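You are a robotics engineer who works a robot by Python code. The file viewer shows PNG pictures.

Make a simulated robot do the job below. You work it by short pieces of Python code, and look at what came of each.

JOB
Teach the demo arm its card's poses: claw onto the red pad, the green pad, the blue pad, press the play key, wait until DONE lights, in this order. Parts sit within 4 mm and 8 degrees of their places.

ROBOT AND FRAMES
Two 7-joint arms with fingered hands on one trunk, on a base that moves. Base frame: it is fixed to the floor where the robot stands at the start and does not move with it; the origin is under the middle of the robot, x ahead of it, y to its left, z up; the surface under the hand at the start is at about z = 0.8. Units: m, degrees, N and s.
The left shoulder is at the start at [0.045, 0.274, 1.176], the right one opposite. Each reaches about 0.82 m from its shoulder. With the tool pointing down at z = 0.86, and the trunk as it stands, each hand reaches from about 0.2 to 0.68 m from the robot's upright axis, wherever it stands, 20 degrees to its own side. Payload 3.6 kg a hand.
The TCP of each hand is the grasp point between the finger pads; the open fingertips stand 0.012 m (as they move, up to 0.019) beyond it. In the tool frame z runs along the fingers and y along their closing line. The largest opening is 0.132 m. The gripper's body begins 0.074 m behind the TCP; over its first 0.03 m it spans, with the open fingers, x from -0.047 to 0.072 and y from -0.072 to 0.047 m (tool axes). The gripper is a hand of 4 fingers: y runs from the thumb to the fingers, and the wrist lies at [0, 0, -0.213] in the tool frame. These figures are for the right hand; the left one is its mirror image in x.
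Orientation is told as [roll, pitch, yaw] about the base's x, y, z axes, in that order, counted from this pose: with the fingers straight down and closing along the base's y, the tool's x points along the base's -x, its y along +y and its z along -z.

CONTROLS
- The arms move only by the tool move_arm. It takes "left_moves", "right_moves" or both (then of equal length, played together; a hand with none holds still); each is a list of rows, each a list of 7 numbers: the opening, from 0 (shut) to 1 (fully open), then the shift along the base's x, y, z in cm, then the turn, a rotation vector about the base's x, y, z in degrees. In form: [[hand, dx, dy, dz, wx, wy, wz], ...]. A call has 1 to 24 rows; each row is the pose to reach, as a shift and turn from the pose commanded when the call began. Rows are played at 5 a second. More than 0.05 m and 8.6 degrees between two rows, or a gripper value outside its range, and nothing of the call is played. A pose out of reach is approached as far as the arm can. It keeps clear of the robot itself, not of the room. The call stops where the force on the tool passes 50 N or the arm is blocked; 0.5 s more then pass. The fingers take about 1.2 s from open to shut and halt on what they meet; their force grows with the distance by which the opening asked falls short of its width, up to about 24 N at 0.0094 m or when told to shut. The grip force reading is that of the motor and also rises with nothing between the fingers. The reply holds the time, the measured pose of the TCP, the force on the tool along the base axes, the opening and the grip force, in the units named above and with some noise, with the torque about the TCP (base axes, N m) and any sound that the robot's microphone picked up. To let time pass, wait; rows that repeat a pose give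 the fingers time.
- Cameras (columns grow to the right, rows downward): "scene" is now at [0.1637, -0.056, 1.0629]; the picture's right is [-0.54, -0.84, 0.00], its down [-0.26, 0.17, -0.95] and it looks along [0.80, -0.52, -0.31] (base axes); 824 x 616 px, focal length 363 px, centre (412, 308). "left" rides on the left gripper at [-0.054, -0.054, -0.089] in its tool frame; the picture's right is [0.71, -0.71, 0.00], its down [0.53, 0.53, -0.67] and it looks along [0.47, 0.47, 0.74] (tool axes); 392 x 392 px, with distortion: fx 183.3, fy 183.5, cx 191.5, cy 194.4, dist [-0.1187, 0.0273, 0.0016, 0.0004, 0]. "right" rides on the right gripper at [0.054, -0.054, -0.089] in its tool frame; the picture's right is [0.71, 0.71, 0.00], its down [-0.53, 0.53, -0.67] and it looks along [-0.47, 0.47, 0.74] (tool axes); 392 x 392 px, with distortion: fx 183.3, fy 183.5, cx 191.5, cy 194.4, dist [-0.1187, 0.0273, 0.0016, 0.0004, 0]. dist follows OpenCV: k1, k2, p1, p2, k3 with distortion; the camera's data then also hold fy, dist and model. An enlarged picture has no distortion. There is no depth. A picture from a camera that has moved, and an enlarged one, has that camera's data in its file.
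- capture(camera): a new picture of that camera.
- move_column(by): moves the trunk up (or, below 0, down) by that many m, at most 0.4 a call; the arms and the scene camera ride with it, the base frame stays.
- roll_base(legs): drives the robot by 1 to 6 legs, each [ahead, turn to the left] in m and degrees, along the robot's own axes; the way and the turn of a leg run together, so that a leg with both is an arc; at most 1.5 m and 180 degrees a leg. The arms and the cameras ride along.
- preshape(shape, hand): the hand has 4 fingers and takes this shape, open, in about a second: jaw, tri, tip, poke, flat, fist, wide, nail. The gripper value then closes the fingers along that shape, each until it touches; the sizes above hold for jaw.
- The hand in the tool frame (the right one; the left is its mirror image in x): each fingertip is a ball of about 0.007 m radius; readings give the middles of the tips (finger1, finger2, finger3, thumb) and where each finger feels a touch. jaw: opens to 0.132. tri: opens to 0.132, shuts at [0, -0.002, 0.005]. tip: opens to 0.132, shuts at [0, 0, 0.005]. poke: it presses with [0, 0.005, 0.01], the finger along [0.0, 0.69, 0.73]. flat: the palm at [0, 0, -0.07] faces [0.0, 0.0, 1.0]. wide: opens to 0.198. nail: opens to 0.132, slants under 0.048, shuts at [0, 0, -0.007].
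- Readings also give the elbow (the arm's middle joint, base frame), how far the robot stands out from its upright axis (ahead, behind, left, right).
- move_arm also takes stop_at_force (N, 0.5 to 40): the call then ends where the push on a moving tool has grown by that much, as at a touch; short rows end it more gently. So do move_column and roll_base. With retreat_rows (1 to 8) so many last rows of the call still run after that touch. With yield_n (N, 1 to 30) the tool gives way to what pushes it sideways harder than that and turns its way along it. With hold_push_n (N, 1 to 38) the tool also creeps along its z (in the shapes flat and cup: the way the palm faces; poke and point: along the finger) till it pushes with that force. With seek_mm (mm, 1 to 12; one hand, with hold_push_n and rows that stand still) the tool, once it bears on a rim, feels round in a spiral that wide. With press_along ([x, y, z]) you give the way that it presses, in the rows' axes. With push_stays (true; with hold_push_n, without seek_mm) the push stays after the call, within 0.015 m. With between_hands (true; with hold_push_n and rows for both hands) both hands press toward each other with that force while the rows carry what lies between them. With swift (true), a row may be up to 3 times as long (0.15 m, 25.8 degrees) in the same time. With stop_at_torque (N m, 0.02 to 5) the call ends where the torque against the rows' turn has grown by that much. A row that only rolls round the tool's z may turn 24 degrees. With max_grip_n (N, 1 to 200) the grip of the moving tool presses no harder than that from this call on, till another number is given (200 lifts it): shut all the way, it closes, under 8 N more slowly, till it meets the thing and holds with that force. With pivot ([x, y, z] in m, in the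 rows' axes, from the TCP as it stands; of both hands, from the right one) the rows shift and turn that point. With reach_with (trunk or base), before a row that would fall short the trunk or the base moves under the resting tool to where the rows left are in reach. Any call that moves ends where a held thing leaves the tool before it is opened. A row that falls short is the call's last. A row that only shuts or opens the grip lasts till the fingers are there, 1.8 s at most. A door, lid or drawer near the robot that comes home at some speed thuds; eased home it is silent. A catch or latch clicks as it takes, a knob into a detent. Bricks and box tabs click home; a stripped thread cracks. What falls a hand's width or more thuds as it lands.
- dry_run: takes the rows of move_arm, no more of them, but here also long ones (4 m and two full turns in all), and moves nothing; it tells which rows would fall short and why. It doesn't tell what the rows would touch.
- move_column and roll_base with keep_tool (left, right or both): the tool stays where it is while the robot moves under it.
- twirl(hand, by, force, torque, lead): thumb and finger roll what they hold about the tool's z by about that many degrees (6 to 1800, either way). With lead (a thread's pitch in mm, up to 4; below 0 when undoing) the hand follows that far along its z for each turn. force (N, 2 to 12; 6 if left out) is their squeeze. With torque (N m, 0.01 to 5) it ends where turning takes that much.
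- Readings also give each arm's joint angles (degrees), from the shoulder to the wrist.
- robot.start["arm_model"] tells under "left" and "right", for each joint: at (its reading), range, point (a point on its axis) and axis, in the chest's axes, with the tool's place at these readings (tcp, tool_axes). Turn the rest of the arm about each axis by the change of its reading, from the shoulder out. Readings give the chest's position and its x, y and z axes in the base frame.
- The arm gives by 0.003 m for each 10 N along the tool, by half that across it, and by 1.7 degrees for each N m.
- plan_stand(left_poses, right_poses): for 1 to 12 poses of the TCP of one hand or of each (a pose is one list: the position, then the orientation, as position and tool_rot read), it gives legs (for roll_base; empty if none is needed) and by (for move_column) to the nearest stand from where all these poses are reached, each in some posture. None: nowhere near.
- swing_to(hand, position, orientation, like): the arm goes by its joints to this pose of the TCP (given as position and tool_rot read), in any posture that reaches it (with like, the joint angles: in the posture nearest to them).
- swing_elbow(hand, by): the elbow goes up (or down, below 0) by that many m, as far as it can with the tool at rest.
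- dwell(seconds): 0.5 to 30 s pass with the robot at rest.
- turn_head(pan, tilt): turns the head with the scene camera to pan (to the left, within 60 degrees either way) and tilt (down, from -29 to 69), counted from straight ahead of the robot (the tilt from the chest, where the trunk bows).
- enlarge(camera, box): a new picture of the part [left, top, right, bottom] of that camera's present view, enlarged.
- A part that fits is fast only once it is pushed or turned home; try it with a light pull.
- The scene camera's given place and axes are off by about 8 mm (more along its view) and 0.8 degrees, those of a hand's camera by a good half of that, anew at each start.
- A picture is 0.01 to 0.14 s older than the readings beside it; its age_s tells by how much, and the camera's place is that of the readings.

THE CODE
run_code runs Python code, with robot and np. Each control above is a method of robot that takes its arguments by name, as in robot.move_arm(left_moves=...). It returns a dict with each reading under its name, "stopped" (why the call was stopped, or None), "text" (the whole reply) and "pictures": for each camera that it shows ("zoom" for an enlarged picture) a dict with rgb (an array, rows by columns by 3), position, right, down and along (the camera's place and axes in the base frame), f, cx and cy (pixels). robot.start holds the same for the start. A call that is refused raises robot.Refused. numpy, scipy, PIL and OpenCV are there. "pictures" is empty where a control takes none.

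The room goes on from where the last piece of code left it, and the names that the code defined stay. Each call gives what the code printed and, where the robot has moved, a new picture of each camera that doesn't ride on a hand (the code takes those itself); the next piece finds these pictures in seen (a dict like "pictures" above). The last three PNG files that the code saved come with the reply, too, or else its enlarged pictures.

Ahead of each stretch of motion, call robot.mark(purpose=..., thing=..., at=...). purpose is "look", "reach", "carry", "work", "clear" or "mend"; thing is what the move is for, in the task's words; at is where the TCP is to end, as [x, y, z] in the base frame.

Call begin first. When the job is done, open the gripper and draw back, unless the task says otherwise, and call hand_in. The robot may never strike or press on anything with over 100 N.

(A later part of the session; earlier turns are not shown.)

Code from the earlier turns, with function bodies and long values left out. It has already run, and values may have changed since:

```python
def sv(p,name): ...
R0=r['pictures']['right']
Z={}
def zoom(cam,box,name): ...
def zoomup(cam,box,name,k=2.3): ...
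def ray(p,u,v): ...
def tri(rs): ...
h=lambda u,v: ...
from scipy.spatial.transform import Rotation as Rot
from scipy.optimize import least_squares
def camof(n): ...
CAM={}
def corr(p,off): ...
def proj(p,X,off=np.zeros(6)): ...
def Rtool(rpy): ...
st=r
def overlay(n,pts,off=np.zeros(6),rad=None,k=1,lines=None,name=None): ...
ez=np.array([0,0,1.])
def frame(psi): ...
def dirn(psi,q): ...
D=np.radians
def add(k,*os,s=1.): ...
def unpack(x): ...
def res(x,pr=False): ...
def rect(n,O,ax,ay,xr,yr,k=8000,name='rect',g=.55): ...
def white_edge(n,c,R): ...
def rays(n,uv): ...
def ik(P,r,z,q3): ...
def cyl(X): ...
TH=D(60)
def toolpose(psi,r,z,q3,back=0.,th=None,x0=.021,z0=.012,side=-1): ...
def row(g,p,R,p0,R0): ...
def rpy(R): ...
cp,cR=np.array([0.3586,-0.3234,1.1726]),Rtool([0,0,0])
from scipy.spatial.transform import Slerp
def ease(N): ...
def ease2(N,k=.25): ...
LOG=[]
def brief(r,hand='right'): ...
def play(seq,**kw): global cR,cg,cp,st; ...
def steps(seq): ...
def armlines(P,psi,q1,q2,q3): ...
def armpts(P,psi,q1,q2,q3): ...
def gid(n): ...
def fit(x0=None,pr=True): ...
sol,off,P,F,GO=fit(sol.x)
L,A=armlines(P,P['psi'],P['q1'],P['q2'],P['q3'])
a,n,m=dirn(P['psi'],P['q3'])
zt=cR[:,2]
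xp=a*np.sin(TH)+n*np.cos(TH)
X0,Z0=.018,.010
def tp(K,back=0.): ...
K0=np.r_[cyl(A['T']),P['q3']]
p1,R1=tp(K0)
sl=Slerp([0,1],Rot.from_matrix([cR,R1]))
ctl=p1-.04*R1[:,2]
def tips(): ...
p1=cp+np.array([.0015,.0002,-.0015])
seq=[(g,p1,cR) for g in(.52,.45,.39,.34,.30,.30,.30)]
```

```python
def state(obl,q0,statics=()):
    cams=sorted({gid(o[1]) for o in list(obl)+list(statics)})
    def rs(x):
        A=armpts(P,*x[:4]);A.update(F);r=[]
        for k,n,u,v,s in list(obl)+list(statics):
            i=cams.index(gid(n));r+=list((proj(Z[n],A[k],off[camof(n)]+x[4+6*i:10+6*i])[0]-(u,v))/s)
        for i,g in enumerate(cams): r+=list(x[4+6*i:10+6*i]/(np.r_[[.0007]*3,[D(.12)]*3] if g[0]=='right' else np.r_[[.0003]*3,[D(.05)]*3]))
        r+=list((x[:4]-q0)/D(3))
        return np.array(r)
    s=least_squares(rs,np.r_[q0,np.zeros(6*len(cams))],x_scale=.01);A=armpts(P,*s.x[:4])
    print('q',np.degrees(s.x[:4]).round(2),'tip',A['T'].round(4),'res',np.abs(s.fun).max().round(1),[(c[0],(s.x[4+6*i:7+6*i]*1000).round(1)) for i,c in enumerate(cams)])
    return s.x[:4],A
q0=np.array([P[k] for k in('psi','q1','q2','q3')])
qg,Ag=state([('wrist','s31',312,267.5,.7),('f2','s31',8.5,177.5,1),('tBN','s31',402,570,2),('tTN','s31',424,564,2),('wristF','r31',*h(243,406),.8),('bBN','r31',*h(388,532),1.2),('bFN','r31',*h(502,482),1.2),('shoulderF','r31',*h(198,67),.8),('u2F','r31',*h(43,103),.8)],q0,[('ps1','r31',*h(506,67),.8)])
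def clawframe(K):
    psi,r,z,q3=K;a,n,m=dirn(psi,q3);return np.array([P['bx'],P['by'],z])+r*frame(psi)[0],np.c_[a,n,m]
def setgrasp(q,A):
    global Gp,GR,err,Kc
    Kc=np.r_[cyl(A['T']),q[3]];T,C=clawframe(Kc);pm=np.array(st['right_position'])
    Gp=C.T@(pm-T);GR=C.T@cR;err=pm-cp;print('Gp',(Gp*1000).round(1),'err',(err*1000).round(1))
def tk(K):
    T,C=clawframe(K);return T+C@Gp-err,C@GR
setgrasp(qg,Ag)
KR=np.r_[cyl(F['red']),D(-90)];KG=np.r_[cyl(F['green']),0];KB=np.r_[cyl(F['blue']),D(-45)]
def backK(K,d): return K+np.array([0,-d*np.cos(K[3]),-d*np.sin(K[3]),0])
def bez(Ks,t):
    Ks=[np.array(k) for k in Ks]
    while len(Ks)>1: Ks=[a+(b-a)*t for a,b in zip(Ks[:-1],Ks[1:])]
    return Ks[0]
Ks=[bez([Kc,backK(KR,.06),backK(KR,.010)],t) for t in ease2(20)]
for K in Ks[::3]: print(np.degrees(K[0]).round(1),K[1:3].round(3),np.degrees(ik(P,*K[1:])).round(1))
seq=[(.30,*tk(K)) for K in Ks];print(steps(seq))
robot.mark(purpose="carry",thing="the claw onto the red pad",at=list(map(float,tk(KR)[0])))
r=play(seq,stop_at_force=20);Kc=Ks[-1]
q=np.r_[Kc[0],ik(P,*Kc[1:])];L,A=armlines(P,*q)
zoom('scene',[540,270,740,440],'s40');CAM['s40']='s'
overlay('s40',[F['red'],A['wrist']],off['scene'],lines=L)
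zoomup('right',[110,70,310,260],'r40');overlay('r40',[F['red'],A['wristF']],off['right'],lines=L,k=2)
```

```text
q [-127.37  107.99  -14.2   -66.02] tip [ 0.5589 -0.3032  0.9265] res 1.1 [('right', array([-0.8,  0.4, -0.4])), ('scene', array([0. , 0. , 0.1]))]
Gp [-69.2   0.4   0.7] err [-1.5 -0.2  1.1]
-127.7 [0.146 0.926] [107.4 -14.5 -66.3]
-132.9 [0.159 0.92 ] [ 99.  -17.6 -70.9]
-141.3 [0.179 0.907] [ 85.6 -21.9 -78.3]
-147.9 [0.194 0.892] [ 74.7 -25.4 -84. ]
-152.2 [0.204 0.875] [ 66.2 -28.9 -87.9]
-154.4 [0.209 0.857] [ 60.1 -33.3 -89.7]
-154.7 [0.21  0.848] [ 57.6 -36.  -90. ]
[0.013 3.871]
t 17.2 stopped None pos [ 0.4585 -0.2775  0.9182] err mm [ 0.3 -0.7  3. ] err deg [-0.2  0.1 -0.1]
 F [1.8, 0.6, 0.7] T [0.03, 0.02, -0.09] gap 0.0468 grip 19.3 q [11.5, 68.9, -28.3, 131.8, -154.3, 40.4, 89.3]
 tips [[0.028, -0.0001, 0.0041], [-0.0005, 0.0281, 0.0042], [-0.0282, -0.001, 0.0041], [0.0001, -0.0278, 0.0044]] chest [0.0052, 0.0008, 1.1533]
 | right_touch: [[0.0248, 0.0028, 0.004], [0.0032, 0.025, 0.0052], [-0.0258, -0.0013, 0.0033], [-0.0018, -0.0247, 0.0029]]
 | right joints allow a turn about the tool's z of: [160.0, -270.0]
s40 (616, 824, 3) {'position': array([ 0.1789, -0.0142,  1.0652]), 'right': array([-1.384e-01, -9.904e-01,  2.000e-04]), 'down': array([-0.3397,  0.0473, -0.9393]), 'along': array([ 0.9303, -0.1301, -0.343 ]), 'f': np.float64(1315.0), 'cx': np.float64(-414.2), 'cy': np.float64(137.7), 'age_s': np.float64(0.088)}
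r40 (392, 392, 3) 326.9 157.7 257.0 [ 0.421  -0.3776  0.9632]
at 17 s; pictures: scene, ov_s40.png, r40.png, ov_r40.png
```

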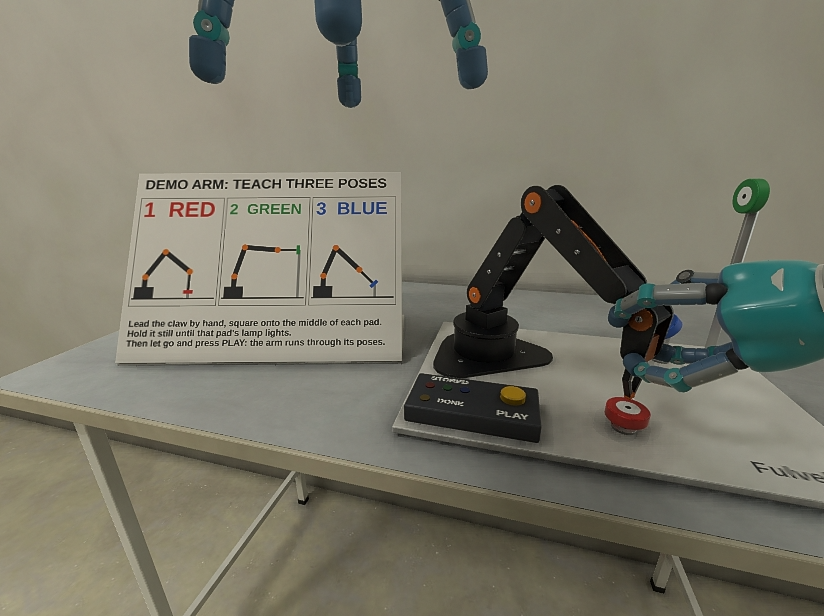

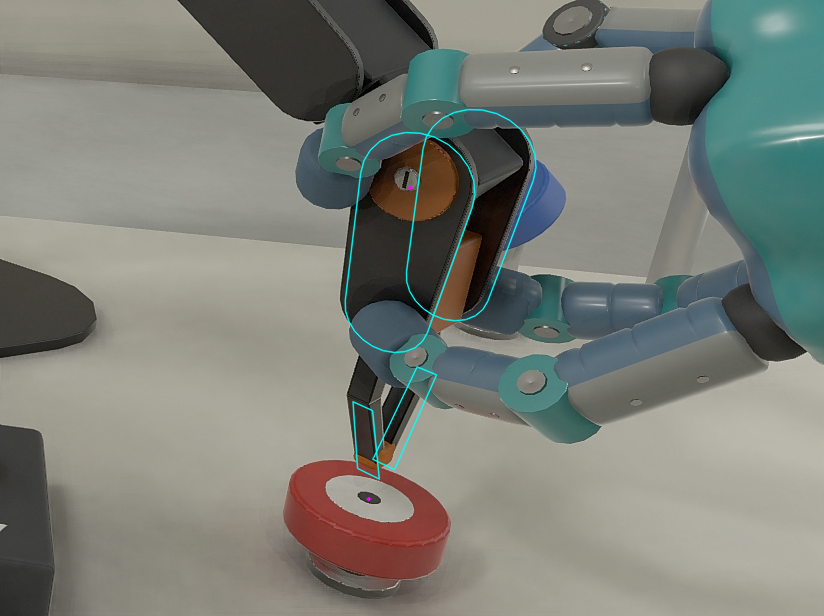

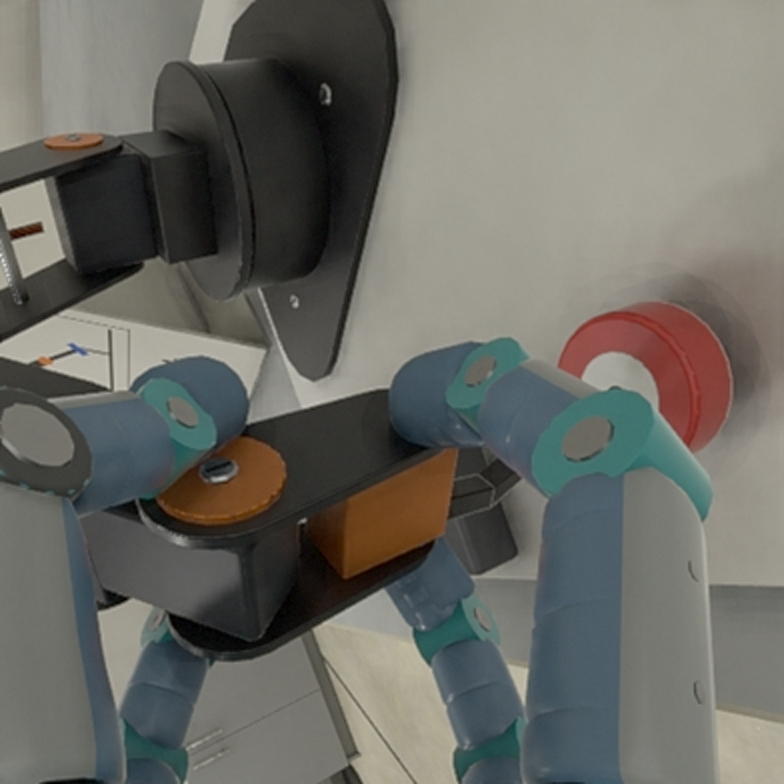

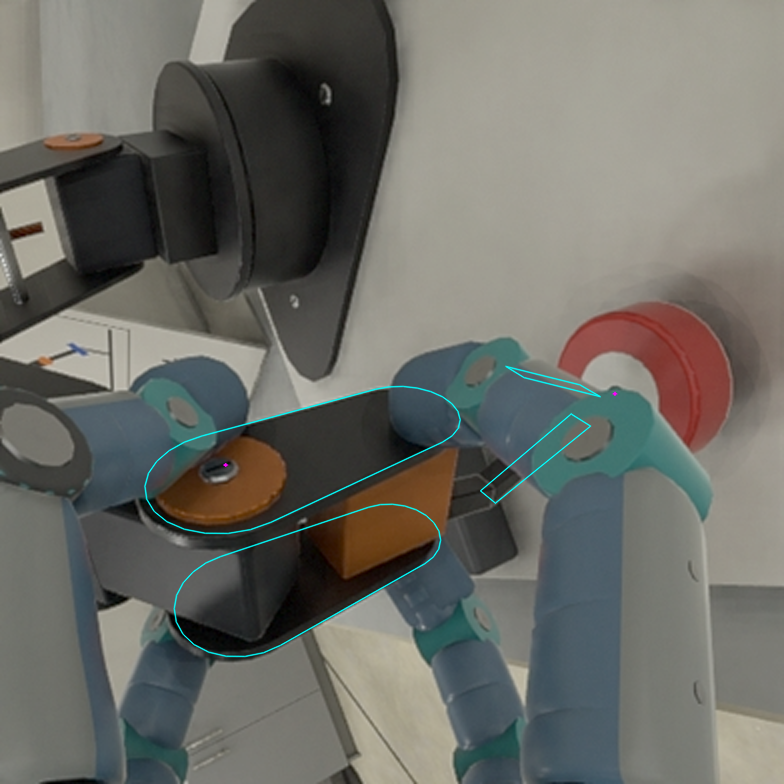

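```python
zoom('scene',[560,340,700,445],'s41');CAM['s41']='s'
zoom('scene',[455,175,655,335],'s42');CAM['s42']='s'
zoomup('right',[215,120,310,215],'r41')
```

```text
s41 (616, 824, 3) {'position': array([ 0.1789, -0.0142,  1.0652]), 'right': array([-1.384e-01, -9.904e-01,  2.000e-04]), 'down': array([-0.3397,  0.0473, -0.9393]), 'along': array([ 0.9303, -0.1301, -0.343 ]), 'f': np.float64(2129.0), 'cx': np.float64(-866.9), 'cy': np.float64(-187.7), 'age_s': np.float64(0.088)}
s42 (616, 824, 3) {'position': array([ 0.1789, -0.0142,  1.0652]), 'right': array([-1.384e-01, -9.904e-01,  2.000e-04]), 'down': array([-0.3397,  0.0473, -0.9393]), 'along': array([ 0.9303, -0.1301, -0.343 ]), 'f': np.float64(1397.1), 'cx': np.float64(-138.6), 'cy': np.float64(512.0), 'age_s': np.float64(0.088)}
r41 (392, 392, 3) 694.0 -89.2 306.4 [ 0.421  -0.3776  0.9632]
at 17 s; pictures: s41.png, s42.png, r41.png
```

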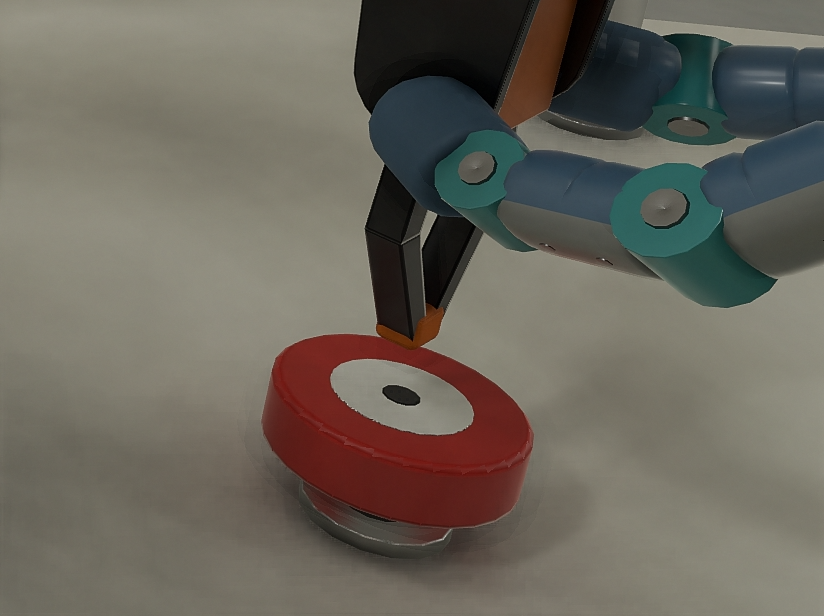

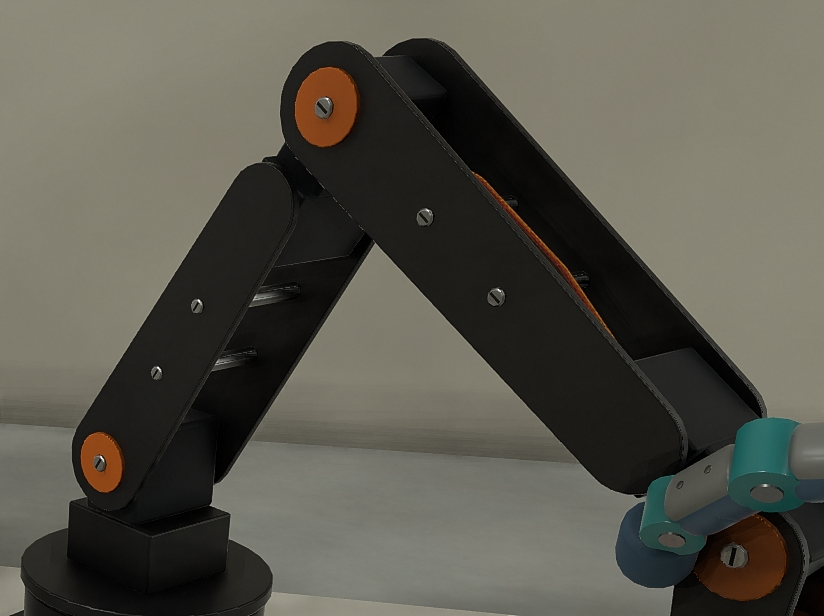

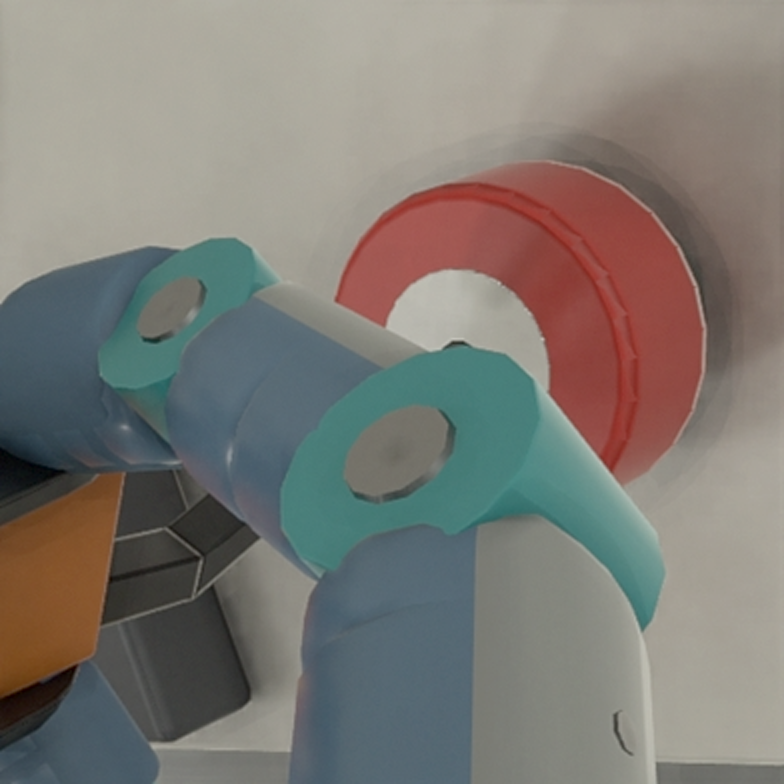

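```python
qa,Aa=state([('wrist','s42',734.5,556,.7),('elbow','s42',323,107,.7),('shoulder','s42',99,463,.7),('f1','s42',424,217,.7),('f2','s42',495.5,297.5,.7),('u1','s42',196.5,306,.7),('u2','s42',156,373,.7),
 ('tBN','s41',377,336,2),('tTN','s41',413,349,2),('tTF','s41',438,333,2),('kTN','s41',401,245,1.5),('kBN','s41',365,229,1.5),
 ('wristF','r40',*h(219,468),.8),('bBN','r40',*h(344,578),1.2),('bFN','r41',*h(96,657),1.5),('kTN','r41',*h(194,599),1.5),('shoulderF','r40',*h(72,137),.8)],q,
 [('red','s41',401.5,395.5,.5),('red','r41',*h(465,361),1.5),('ps1','r40',*h(324,94),.8),('ps2','r40',*h(293,301),.8)])
Kn=np.r_[cyl(Aa['T']),qa[3]]
def rel(A,K,Fk):
    T,C=clawframe(K);return ((A['T']-Fk)@C*1000).round(1)
print('tip - pad (a,n,m) mm',rel(Aa,KR,F['red']))
T,C=clawframe(Kn);print('Gp now',(C.T@(np.array(st['right_position'])-T)*1000).round(1),'dR',Rot.from_matrix((C.T@Rtool(st['right_tool_rot']))@GR.T).as_rotvec(degrees=True).round(1))
```

```text
q [-154.72   58.12  -35.87  -90.3 ] tip [ 0.4585 -0.2767  0.8488] res 1.9 [('right', array([-0.8, -0.3,  0.1])), ('scene', array([-0.1,  0. , -0. ]))]
tip - pad (a,n,m) mm [-11.7  -1.3   0.2]
Gp now [-69.4  -0.   -0.8] dR [0.1 0.2 0.5]
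at 17 s; pictures: none, as the robot has not moved
```

```python
def resync(r):
    global cp,cR
    if r['stopped']:
        cp=np.array(r['right_position']);print('resync')
dv=F['red']-Aa['T']+np.array([0,0,-.0003]);p0=cp.copy()
seq=[(.30,p0+dv*np.array([min(1,1.6*t),min(1,1.6*t),t]),cR) for t in ease(6)]
robot.mark(purpose="carry",thing="the claw onto the red pad",at=list(map(float,F['red']+clawframe(KR)[1]@Gp)))
r=play(seq,stop_at_force=5);resync(r)
robot.mark(purpose="work",thing="hold the claw still on the red pad",at=list(map(float,r['right_position'])))
st=r=robot.dwell(seconds=1.5);brief(r)
zoom('scene',[560,340,700,445],'s43');CAM['s43']='s'
zoom('scene',[400,350,540,455],'s44');CAM['s44']='s'
```

```text
t 18.9 stopped None pos [ 0.4566 -0.2783  0.9067] err mm [-0.5 -0.8  3.5] err deg [-0.1  0.1  0.1]
 F [3.1, 0.6, 2.6] T [0.0, 0.0, -0.08] gap 0.0467 grip 18.7 q [8.4, 65.3, -26.0, 130.7, -154.0, 40.4, 84.8]
 tips [[0.028, -0.0001, 0.0041], [-0.0005, 0.0281, 0.0042], [-0.0282, -0.001, 0.0041], [0.0001, -0.0278, 0.0044]] chest [0.0076, -0.0001, 1.1545]
 | right_touch: [[0.0249, 0.0029, 0.0052], [0.0027, 0.0254, 0.0052], [-0.0247, -0.0028, 0.0029], [-0.0024, -0.0257, 0.0031]]
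 | right joints allow a turn about the tool's z of: [160.0, -270.0]
t 20.4 stopped None pos [ 0.4565 -0.2783  0.9067] err mm [-0.6 -0.8  3.5] err deg [-0.1  0.1  0.1]
 F [2.8, 0.5, 2.2] T [0.02, 0.03, -0.11] gap 0.0467 grip 17.9 q [8.4, 65.3, -26.0, 130.7, -154.0, 40.4, 84.9]
 tips [[0.028, -0.0001, 0.0041], [-0.0005, 0.0281, 0.0042], [-0.0282, -0.001, 0.0041], [0.0001, -0.0278, 0.0044]] chest [0.0076, -0.0001, 1.1545]
 | right_mean force: [3.24, 0.89, 2.83]
 | right_touch: [[0.025, 0.0027, 0.0044], [0.0027, 0.0248, 0.0046], [-0.0251, -0.0023, 0.0032], [-0.002, -0.0243, 0.0023]]
s43 (616, 824, 3) {'position': array([ 0.1789, -0.0141,  1.0663]), 'right': array([-1.384e-01, -9.904e-01,  3.000e-04]), 'down': array([-0.3397,  0.0472, -0.9393]), 'along': array([ 0.9303, -0.1301, -0.343 ]), 'f': np.float64(2129.0), 'cx': np.float64(-866.9), 'cy': np.float64(-187.7), 'age_s': np.float64(0.068)}
s44 (616, 824, 3) {'position': array([ 0.1789, -0.0141,  1.0663]), 'right': array([-1.384e-01, -9.904e-01,  3.000e-04]), 'down': array([-0.3397,  0.0472, -0.9393]), 'along': array([ 0.9303, -0.1301, -0.343 ]), 'f': np.float64(2129.0), 'cx': np.float64(71.7), 'cy': np.float64(-246.4), 'age_s': np.float64(0.068)}
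at 20 s; pictures: scene, s43.png, s44.png
```

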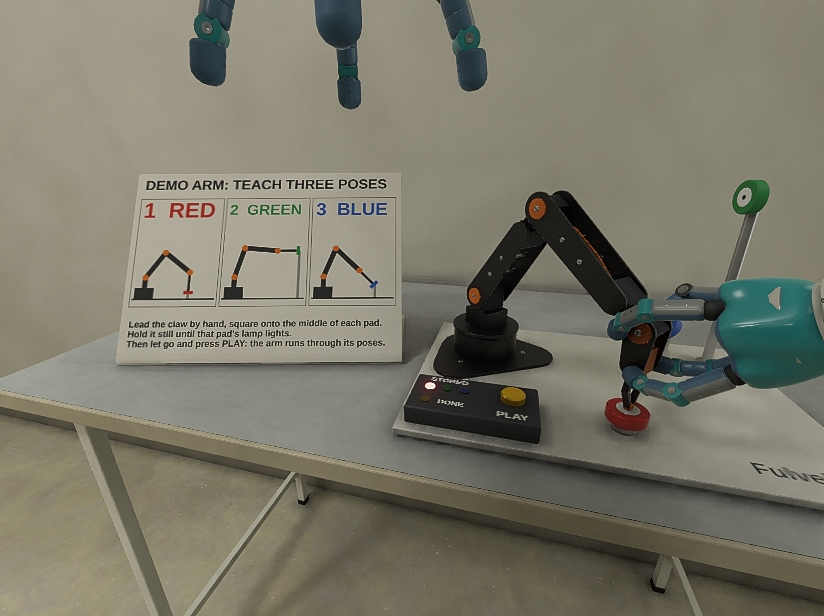

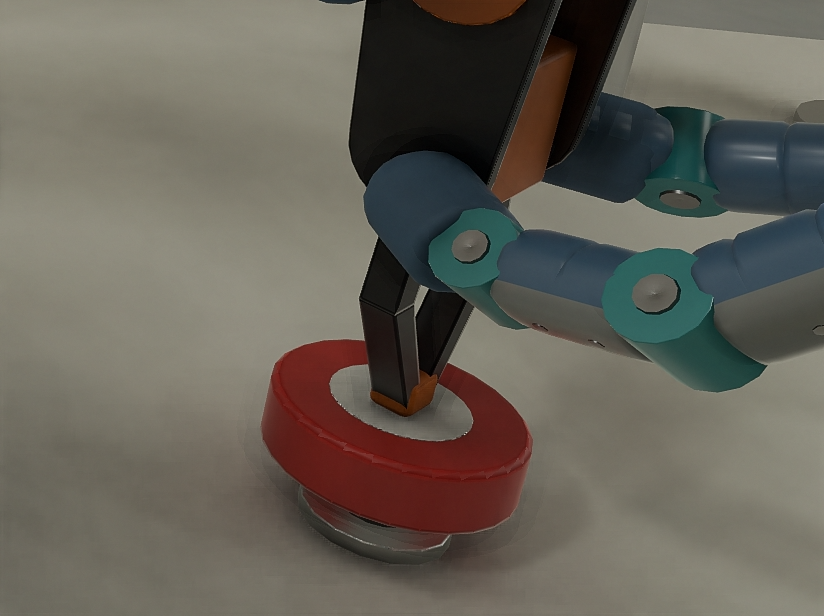

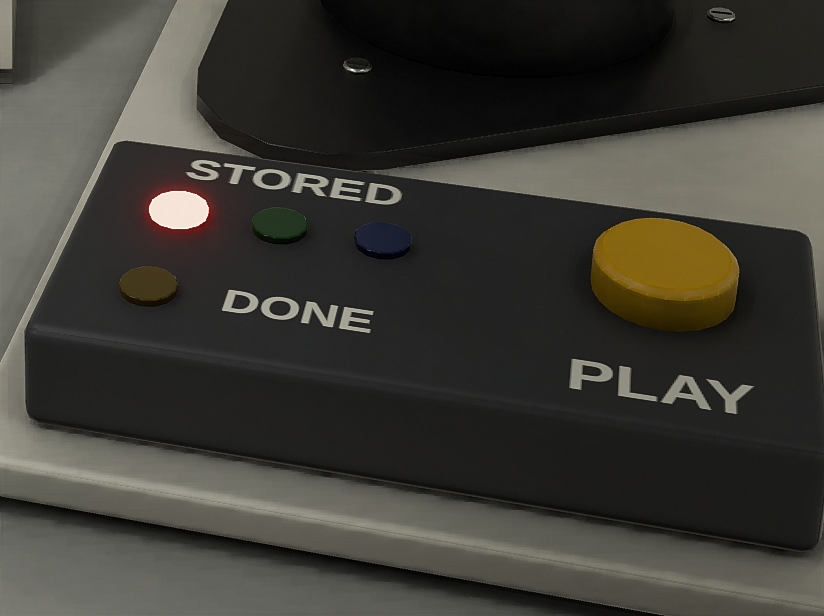

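```python
def handspheres(p,R,open_r=.028):
    S=[((0,0,-.09),.047),((0,0,-.12),.04),((0,0,-.15),.035),((0,0,-.18),.042),((0,0,-.213),.055),((.058,-.058,-.097),.018),((.075,-.041,-.097),.018),((.041,-.075,-.097),.018)]
    for u in((1,0),(0,1),(-1,0),(0,-1)):
        for rr,z in((open_r+.003,.002),(open_r+.01,-.015),(.058,-.04),(.045,-.06)): S.append(((u[0]*rr,u[1]*rr,z),.013))
    return [(p+R@np.array(c),r) for c,r in S]
def obstacles():
    e=frame(KG[0])[0];O=[]
    for t in np.linspace(0,2*np.pi,16,endpoint=False):
        for k,K in(('green',KG),('blue',KB),('red',KR)):
            a,n,m=dirn(K[0],K[3])
            for d in(0,.012): O.append((k,F[k]+.02*(np.cos(t)*n+np.sin(t)*m)+d*a,0))
    for z in np.arange(.82,1.04,.01): O.append(('post',np.r_[F['gfoot'][:2],z],.006))
    return O
OB=obstacles()
def clear(p,R,**k):
    return min((round(float(np.linalg.norm(c-X)-r-ro),3),n_,i) for i,(c,r) in enumerate(handspheres(p,R,**k)) for n_,X,ro in OB)
Gp=np.array([-.0693,.0002,0.]);err=np.array(st['right_position'])-cp
Kc=KR.copy()
e0=err.copy();e1=np.array([-.001,-.0005,.0005])
c1=backK(KR,.06);c2=backK(KG,.07)
ts=ease2(24);Ks=[bez([Kc,c1,c2,backK(KG,.012)],t) for t in ts]
seqG=[]
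dp=cp-tk(Kc)[0];print('dp',dp.round(4))
for K,t in zip(Ks,ts):
    err=e0+(e1-e0)*t;p,R=tk(K);seqG.append((.30,p+dp*(1-t),R))
for K,s in list(zip(Ks,seqG))[1::2]: print(np.degrees(K[0]).round(1),K[1:3].round(3),np.degrees(ik(P,*K[1:])).round(1),clear(*s[1:]))
print(steps(seqG));print(robot.dry_run(right_moves=[row(*s,cp,cR) for s in seqG])['text'])
for t in np.linspace(0,1,11):
    K=bez([KG,backK(KG,.05),backK(KB,.05),KB],t);print(K[1:3].round(3),np.degrees(ik(P,*K[1:])).round(1),clear(*tk(K)))
```

```text
dp [-0.0007 -0.0008  0.0003]
-154.6 [0.21  0.841] [ 56.  -38.2 -89.9] (0.037, 'red', 8)
-153.9 [0.21  0.852] [ 59.1 -35.2 -88.6] (0.048, 'red', 8)
-150.9 [0.211 0.873] [ 65.7 -29.9 -83.3] (0.071, 'red', 8)
-145.2 [0.214 0.901] [ 74.5 -23.3 -73. ] (0.077, 'green', 7)
-137.8 [0.218 0.93 ] [ 82.8 -16.9 -59.7] (0.047, 'green', 6)
-129.6 [0.224 0.959] [ 88.8 -12.  -44.9] (0.052, 'green', 6)
-121.5 [0.232 0.985] [ 91.7  -9.  -30.2] (0.065, 'green', 10)
-114.1 [0.242 1.008] [ 91.1  -7.7 -16.9] (0.072, 'green', 10)
-108.4 [0.255 1.024] [87.4 -7.3 -6.6] (0.072, 'green', 8)
-105.5 [0.268 1.033] [82.6 -6.9 -1.4] (0.061, 'green', 8)
-104.8 [0.277 1.035] [79.2 -6.4 -0.1] (0.052, 'green', 8)
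-104.7 [0.28  1.035] [78.  -6.2  0. ] (0.049, 'green', 8)
[0.018 8.542]
every row is in reach
right fingertips at the last pose, as now bent (base frame): [[0.607, -0.415, 1.043], [0.569, -0.405, 1.043], [0.578, -0.372, 1.023], [0.615, -0.382, 1.024]]
[0.292 1.035] [73.4 -5.1  0. ] (0.037, 'green', 8)
[0.278 1.031] [78.9 -7.  -1.3] (0.052, 'green', 8)
[0.264 1.021] [83.7 -9.4 -4.7] (0.064, 'green', 8)
[0.252 1.005] [ 87.5 -12.5  -9.7] (0.076, 'green', 8)
[0.241 0.986] [ 89.7 -16.2 -15.8] (0.079, 'green', 10)
[0.233 0.964] [ 90.1 -20.6 -22.5] (0.079, 'green', 10)
[0.227 0.942] [ 88.5 -25.8 -29.2] (0.077, 'green', 10)
[0.224 0.919] [ 84.8 -31.3 -35.3] (0.071, 'green', 0)
[0.224 0.899] [ 79.5 -36.8 -40.3] (0.06, 'green', 0)
[0.229 0.881] [ 73.3 -41.3 -43.7] (0.045, 'green', 3)
[0.237 0.868] [ 67.  -44.3 -45. ] (0.027, 'green', 3)
at 20 s; pictures: scene
```

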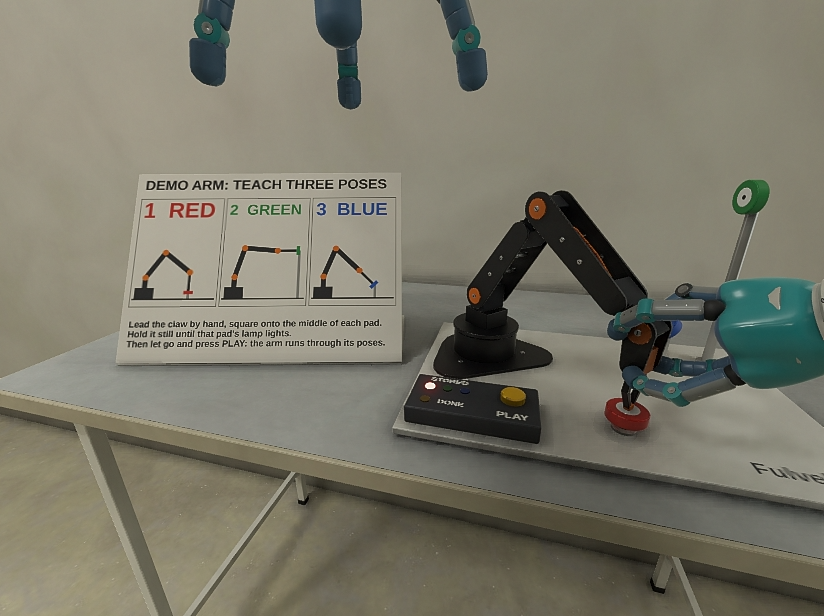

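```python
def reparam(ctrl,N,k=.15):
    tt=np.linspace(0,1,200);ps=[tk(bez(ctrl,t)) for t in tt]
    ds=[np.hypot(np.linalg.norm(b[0]-a[0])/.015,np.degrees(Rot.from_matrix(b[1]@a[1].T).magnitude())/8) for a,b in zip(ps[:-1],ps[1:])]
    s=np.r_[0,np.cumsum(ds)];return np.interp(ease2(N,k),s/s[-1],tt)
ctrl=[Kc,backK(KR,.07),backK(KG,.06),backK(KG,.012)]
ts=reparam(ctrl,24);Ks=[bez(ctrl,t) for t in ts];seqG=[]
for K,t in zip(Ks,ts):
    err=e0+(e1-e0)*t;p,R=tk(K);seqG.append((.30,p+dp*(1-t),R))
print(steps(seqG),min(clear(*s[1:]) for s in seqG))
robot.mark(purpose="carry",thing="the claw onto the green pad",at=list(map(float,tk(KG)[0]+err)))
r=play(seqG,stop_at_force=20);resync(r);Kc=Ks[-1]
q=np.r_[Kc[0],ik(P,*Kc[1:])];L,A=armlines(P,*q)
zoom('scene',[640,140,780,245],'s50');CAM['s50']='s'
zoom('scene',[455,130,715,325],'s51');CAM['s51']='s'
zoomup('right',[110,70,310,260],'r50')
for n_,ks in(('s50',['wrist','tTN','tBN','tTF','kTN','kBN']),('s51',['wrist','elbow','shoulder'])): print({k:proj(Z[n_],A[k],off['scene'])[0].round(0).tolist() for k in ks})
```

```text
[0.014 6.31 ] (0.035, 'red', 8)
t 28.8 stopped stopped in row 19 (right hand): the held thing left the tool; the commanded pose is now the measured one pos [ 0.5657 -0.3465  1.0279] err mm [-29.   44.6  -6.5] err deg [ 20.5  -7.6 -11.7]
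 F [-2.9, -1.8, 0.1] T [-0.01, -0.01, 0.0] gap 0.0436 grip 8.5 q [83.6, 52.3, -62.8, 64.6, -95.4, 106.0, 10.4]
 tips [[0.028, -0.0001, 0.0041], [-0.0004, 0.0278, 0.0048], [-0.0168, -0.0003, 0.0008], [0.0, -0.0219, 0.0015]] chest [0.0061, 0.0002, 1.1541]
 | right_touch: [[0.0255, 0.0034, 0.0044], [0.0031, 0.0263, 0.0048], -, -]
 | right joints allow a turn about the tool's z of: [160.0, -180.0]
 | stopped in row 19 (right hand): the held thing left the tool; the commanded pose is now the measured one
resync
s50 (616, 824, 3) {'position': array([ 0.1787, -0.0139,  1.0654]), 'right': array([-1.385e-01, -9.904e-01,  4.000e-04]), 'down': array([-0.3394,  0.047 , -0.9395]), 'along': array([ 0.9304, -0.1302, -0.3427]), 'f': np.float64(2129.0), 'cx': np.float64(-1336.3), 'cy': np.float64(985.6), 'age_s': np.float64(0.093)}
s51 (616, 824, 3) {'position': array([ 0.1787, -0.0139,  1.0654]), 'right': array([-1.385e-01, -9.904e-01,  4.000e-04]), 'down': array([-0.3394,  0.047 , -0.9395]), 'along': array([ 0.9304, -0.1302, -0.3427]), 'f': np.float64(1146.4), 'cx': np.float64(-134.5), 'cy': np.float64(562.3), 'age_s': np.float64(0.093)}
r50 (392, 392, 3) 326.9 157.7 257.0 [ 0.6417 -0.3693  1.1141]
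{'wrist': [120.0, 338.0], 'tTN': [566.0, 318.0], 'tBN': [557.0, 350.0], 'tTF': [538.0, 316.0], 'kTN': [468.0, 324.0], 'kBN': [460.0, 352.0]}
{'wrist': [650.0, 214.0], 'elbow': [217.0, 167.0], 'shoulder': [109.0, 531.0]}
at 29 s; pictures: scene, s50.png, s51.png, r50.png
```

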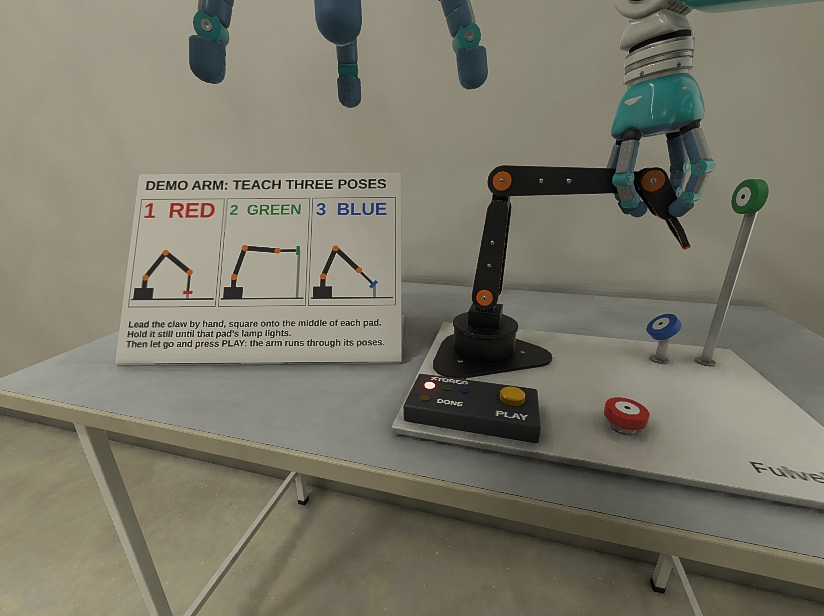

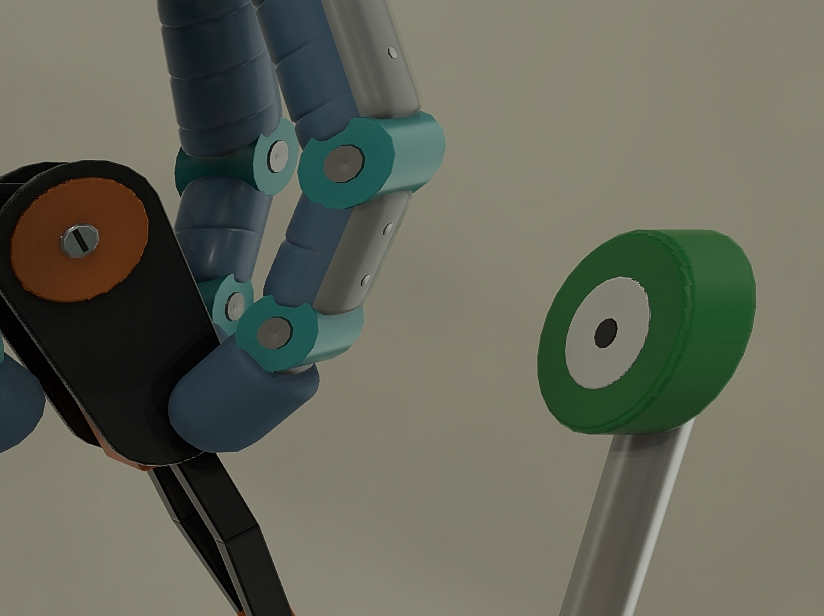

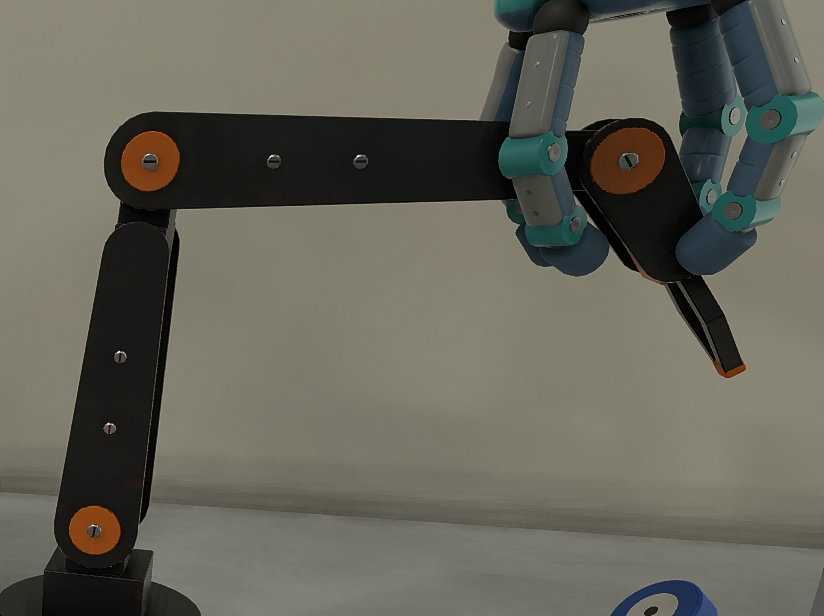

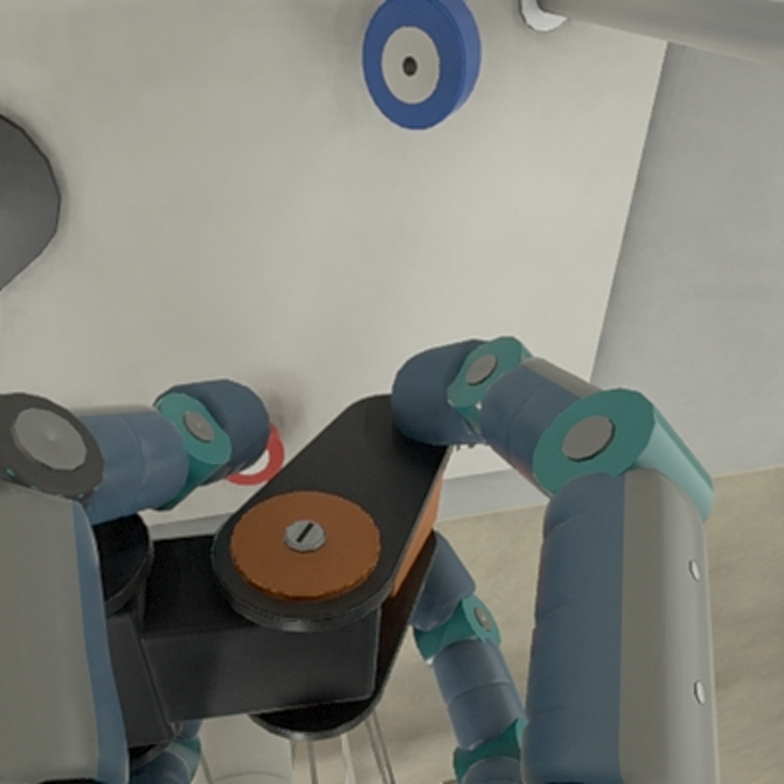

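```python
print(cp,rpy(cR),st['right_tool_rot'])
cR=Rtool(st['right_tool_rot']);cp=np.array(st['right_position'])
qb,Ab=state([('wrist','s51',628,160,.7),('elbow','s51',150,161,.7),('shoulder','s51',94,530.5,.7),('f1','s51',273.5,161,.7),('f2','s51',361,161,.7),('u1','s51',120,356,.7),('u2','s51',109.5,428,.7),
 ('tBN','s51',725,378,1.5),('tTN','s51',746,369,1.5),('wrist','s50',78.5,241,.7),('kTN','s50',259,526,1.5),('kBN','s50',224,541,1.5),('wristF','r50',*h(305,535),.8)],D([-116,91,0,-55]),
 [('green','s50',605.5,332.5,.5),('blue','r50',*h(409,66),.7)])
Kc=np.r_[cyl(Ab['T']),qb[3]];T,C=clawframe(Kc)
print('rel wrist',np.degrees(qb[3]-qb[2]),'W',Ab['W'])
print('tips in claw frame from pivot',((tips()-Ab['W'])@C*1000).round(1))
print('tool axes in claw frame',(C.T@cR).round(3),'theta',np.degrees(np.arctan2(-(C.T@cR)[1,2],(C.T@cR)[0,2])))
for th in(80,85,90,95):
    p,R=toolpose(*Kc,th=D(th),x0=.018,z0=-.004);print(th,p.round(3),clear(p,R,open_r=.04))
```

```text
[ 0.5657 -0.3465  1.0279] [ 22.09412517  21.02916879 124.20435398] [5.8, 6.0, 108.5]
q [-116.23   85.78   -0.21  -54.55] tip [ 0.5485 -0.388   0.9811] res 2.0 [('right', array([-0. ,  1. , -0.2])), ('scene', array([ 0.4, -0.1, -0.1]))]
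rel wrist -54.34434697196418 W [ 0.57152521 -0.34129145  1.05417962]
tips in claw frame from pivot [[ 38.3   6.5 -16.8]
 [ 38.6   5.5  23.1]
 [ 20.8 -20.6  14.5]
 [ 19.9 -23.7 -12.7]]
tool axes in claw frame [[ 0.325  0.32   0.89 ]
 [ 0.636  0.623 -0.456]
 [-0.7    0.714 -0.001]] theta 27.111215971172832
80 [ 0.565 -0.355  1.044] (0.03, 'green', 6)
85 [ 0.565 -0.354  1.043] (0.021, 'green', 6)
90 [ 0.565 -0.354  1.042] (0.013, 'green', 6)
95 [ 0.566 -0.353  1.041] (0.005, 'green', 6)
at 29 s; pictures: none, as the robot has not moved
```

```python
pm=np.array(st['right_position']);lat=cR@np.array([1,-1,0])/2**.5
o,d=rays('r50',h(305,535));d=d[0]
for w in(P['w3'],):
    X=o+d*((w-.0003-(o-pm)@lat)/(d@lat));Wh=X-w*lat
    print('W by hand cam',Wh.round(4),'diff to scene fit (a,n,m) mm',((Wh-Ab['W'])@C*1000).round(1),'base',((Wh-Ab['W'])*1000).round(1))
print('tips from pivot',((tips()-Wh)@C*1000).round(1))
print('touch',((pm+np.array(st['right_touch'][:2],float)@cR.T-Wh)@C*1000).round(1)) if not isinstance(st['right_touch'],str) else print(st['right_touch'])
print('cam pos in tool',cR.T@(np.array(Z['r50']['position'])-pm))
print('blue by hand cam',proj(Z['r50'],F['blue'],off['right']),h(409,66))
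Z['R3']=robot.capture(camera='right')['pictures']['right'];CAM['R3']='r'
L,A=armlines(P,*qb);overlay('R3',[F['green'],F['blue'],F['red'],A['wristF'],A['elbowF']],off['right'],lines=L,k=3)
TH=D(88);X0,Z0=.0175,-.0035
sq=[tp(Kc),]+[tp(Kc+(backK(KG,.012)-Kc)*t) for t in(.25,.5,.75,1)]+[tp(KG)]
print(robot.dry_run(right_moves=[row(.6,p,R,cp,cR) for p,R in sq])['text'])
```

```text
W by hand cam [ 0.5685 -0.3402  1.0491] diff to scene fit (a,n,m) mm [ 4.3 -2.6  3.2] base [-3.1  1.1 -5. ]
tips from pivot [[ 34.    9.1 -20. ]
 [ 34.3   8.1  19.8]
 [ 16.4 -18.   11.2]
 [ 15.6 -21.1 -15.9]]
touch [[ 34.6   9.6 -15.7]
 [ 35.    9.4  16.3]]
cam pos in tool [ 0.05449674 -0.05632593 -0.08708488]
blue by hand cam [[204.43049417  34.16349088]] (204.25, 32.75)
every row is in reach
right fingertips at the last pose, as now bent (base frame): [[0.606, -0.424, 1.035], [0.567, -0.414, 1.034], [0.583, -0.385, 1.037], [0.611, -0.389, 1.036]]
at 29 s; pictures: scene, ov_R3.png
```

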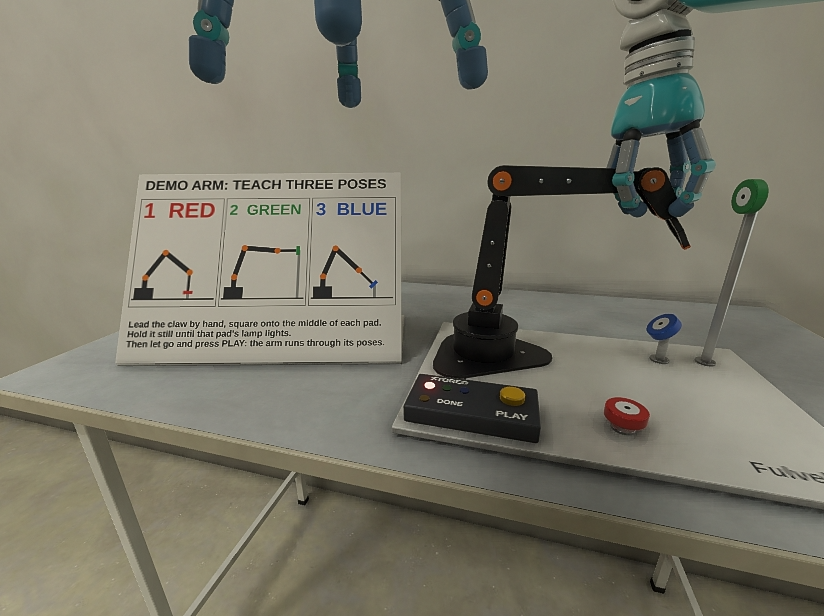

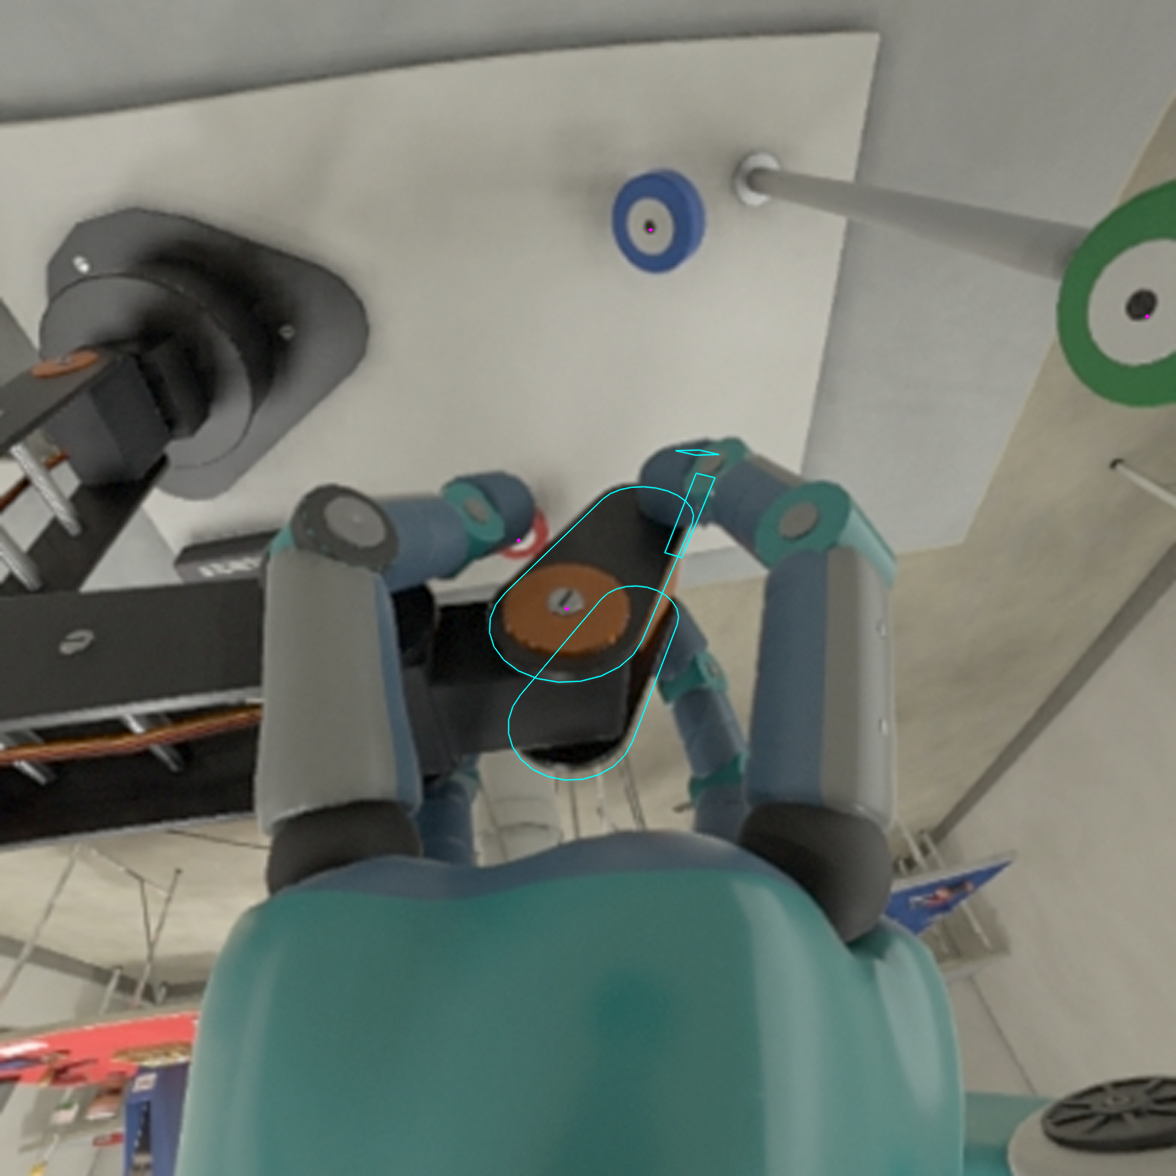

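```python
c=robot.capture(camera='right');print([k for k in c])
pairs=[(robot.start,R0),(LOG[0],Z['R2']),(LOG[1],Z['r30']),(LOG[2],Z['r31']),(LOG[3],Z['r40'])]
cs=[];Rs=[]
for s_,p_ in pairs:
    Rt=Rtool(s_['right_tool_rot']);o,Rc=corr(p_,np.zeros(6));cs.append(Rt.T@(o-s_['right_position']));Rs.append(Rt.T@Rc)
print(np.round(cs,4));camp=np.mean(cs,0);camR=Rot.from_matrix(Rs).mean().as_matrix()
def tcpnow():
    p_=robot.capture(camera='right')['pictures']['right'];o,Rc=corr(p_,np.zeros(6));Rt=Rc@camR.T;return o-Rt@camp,Rt
pn,Rn=tcpnow();print(pn.round(4),rpy(Rn).round(2),'reading',st['right_position'],st['right_tool_rot'])
print('tips from pivot',((pn+np.array(st['right_fingertips'])@Rn.T-Ab['W'])@C*1000).round(1))
print(robot.dry_run(right_moves=[[.3,0,0,0,0,0,0]])['text'])
print((pn+np.array(st['right_fingertips'])@Rn.T).round(4));print(tips().round(4))
```

```text
['stopped', 'text', 'taken', 'pictures']
[[ 0.052  -0.0534 -0.0899]
 [ 0.0542 -0.0545 -0.0884]
 [ 0.0527 -0.0552 -0.0877]
 [ 0.0539 -0.0549 -0.0878]
 [ 0.0528 -0.0533 -0.0884]]
[ 0.5681 -0.3472  1.0265] [  5.76   5.99 108.36] reading [0.5657, -0.3465, 1.0279] [5.8, 6.0, 108.5]
tips from pivot [[ 39.3   5.4 -19.1]
 [ 39.5   4.3  20.7]
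 [ 21.7 -21.8  12. ]
 [ 20.9 -24.8 -15.2]]
every row is in reach
right fingertips at the last pose, as now bent (base frame): [[0.574, -0.373, 1.026], [0.539, -0.355, 1.025], [0.561, -0.33, 1.025], [0.587, -0.34, 1.023]]
[[ 0.5767 -0.3741  1.0253]
 [ 0.5413 -0.3559  1.0244]
 [ 0.5631 -0.3313  1.0239]
 [ 0.5888 -0.3407  1.0228]]
[[ 0.5744 -0.3734  1.0268]
 [ 0.539  -0.3552  1.0259]
 [ 0.5606 -0.3307  1.0253]
 [ 0.5863 -0.34    1.0242]]
at 29 s; pictures: scene
```

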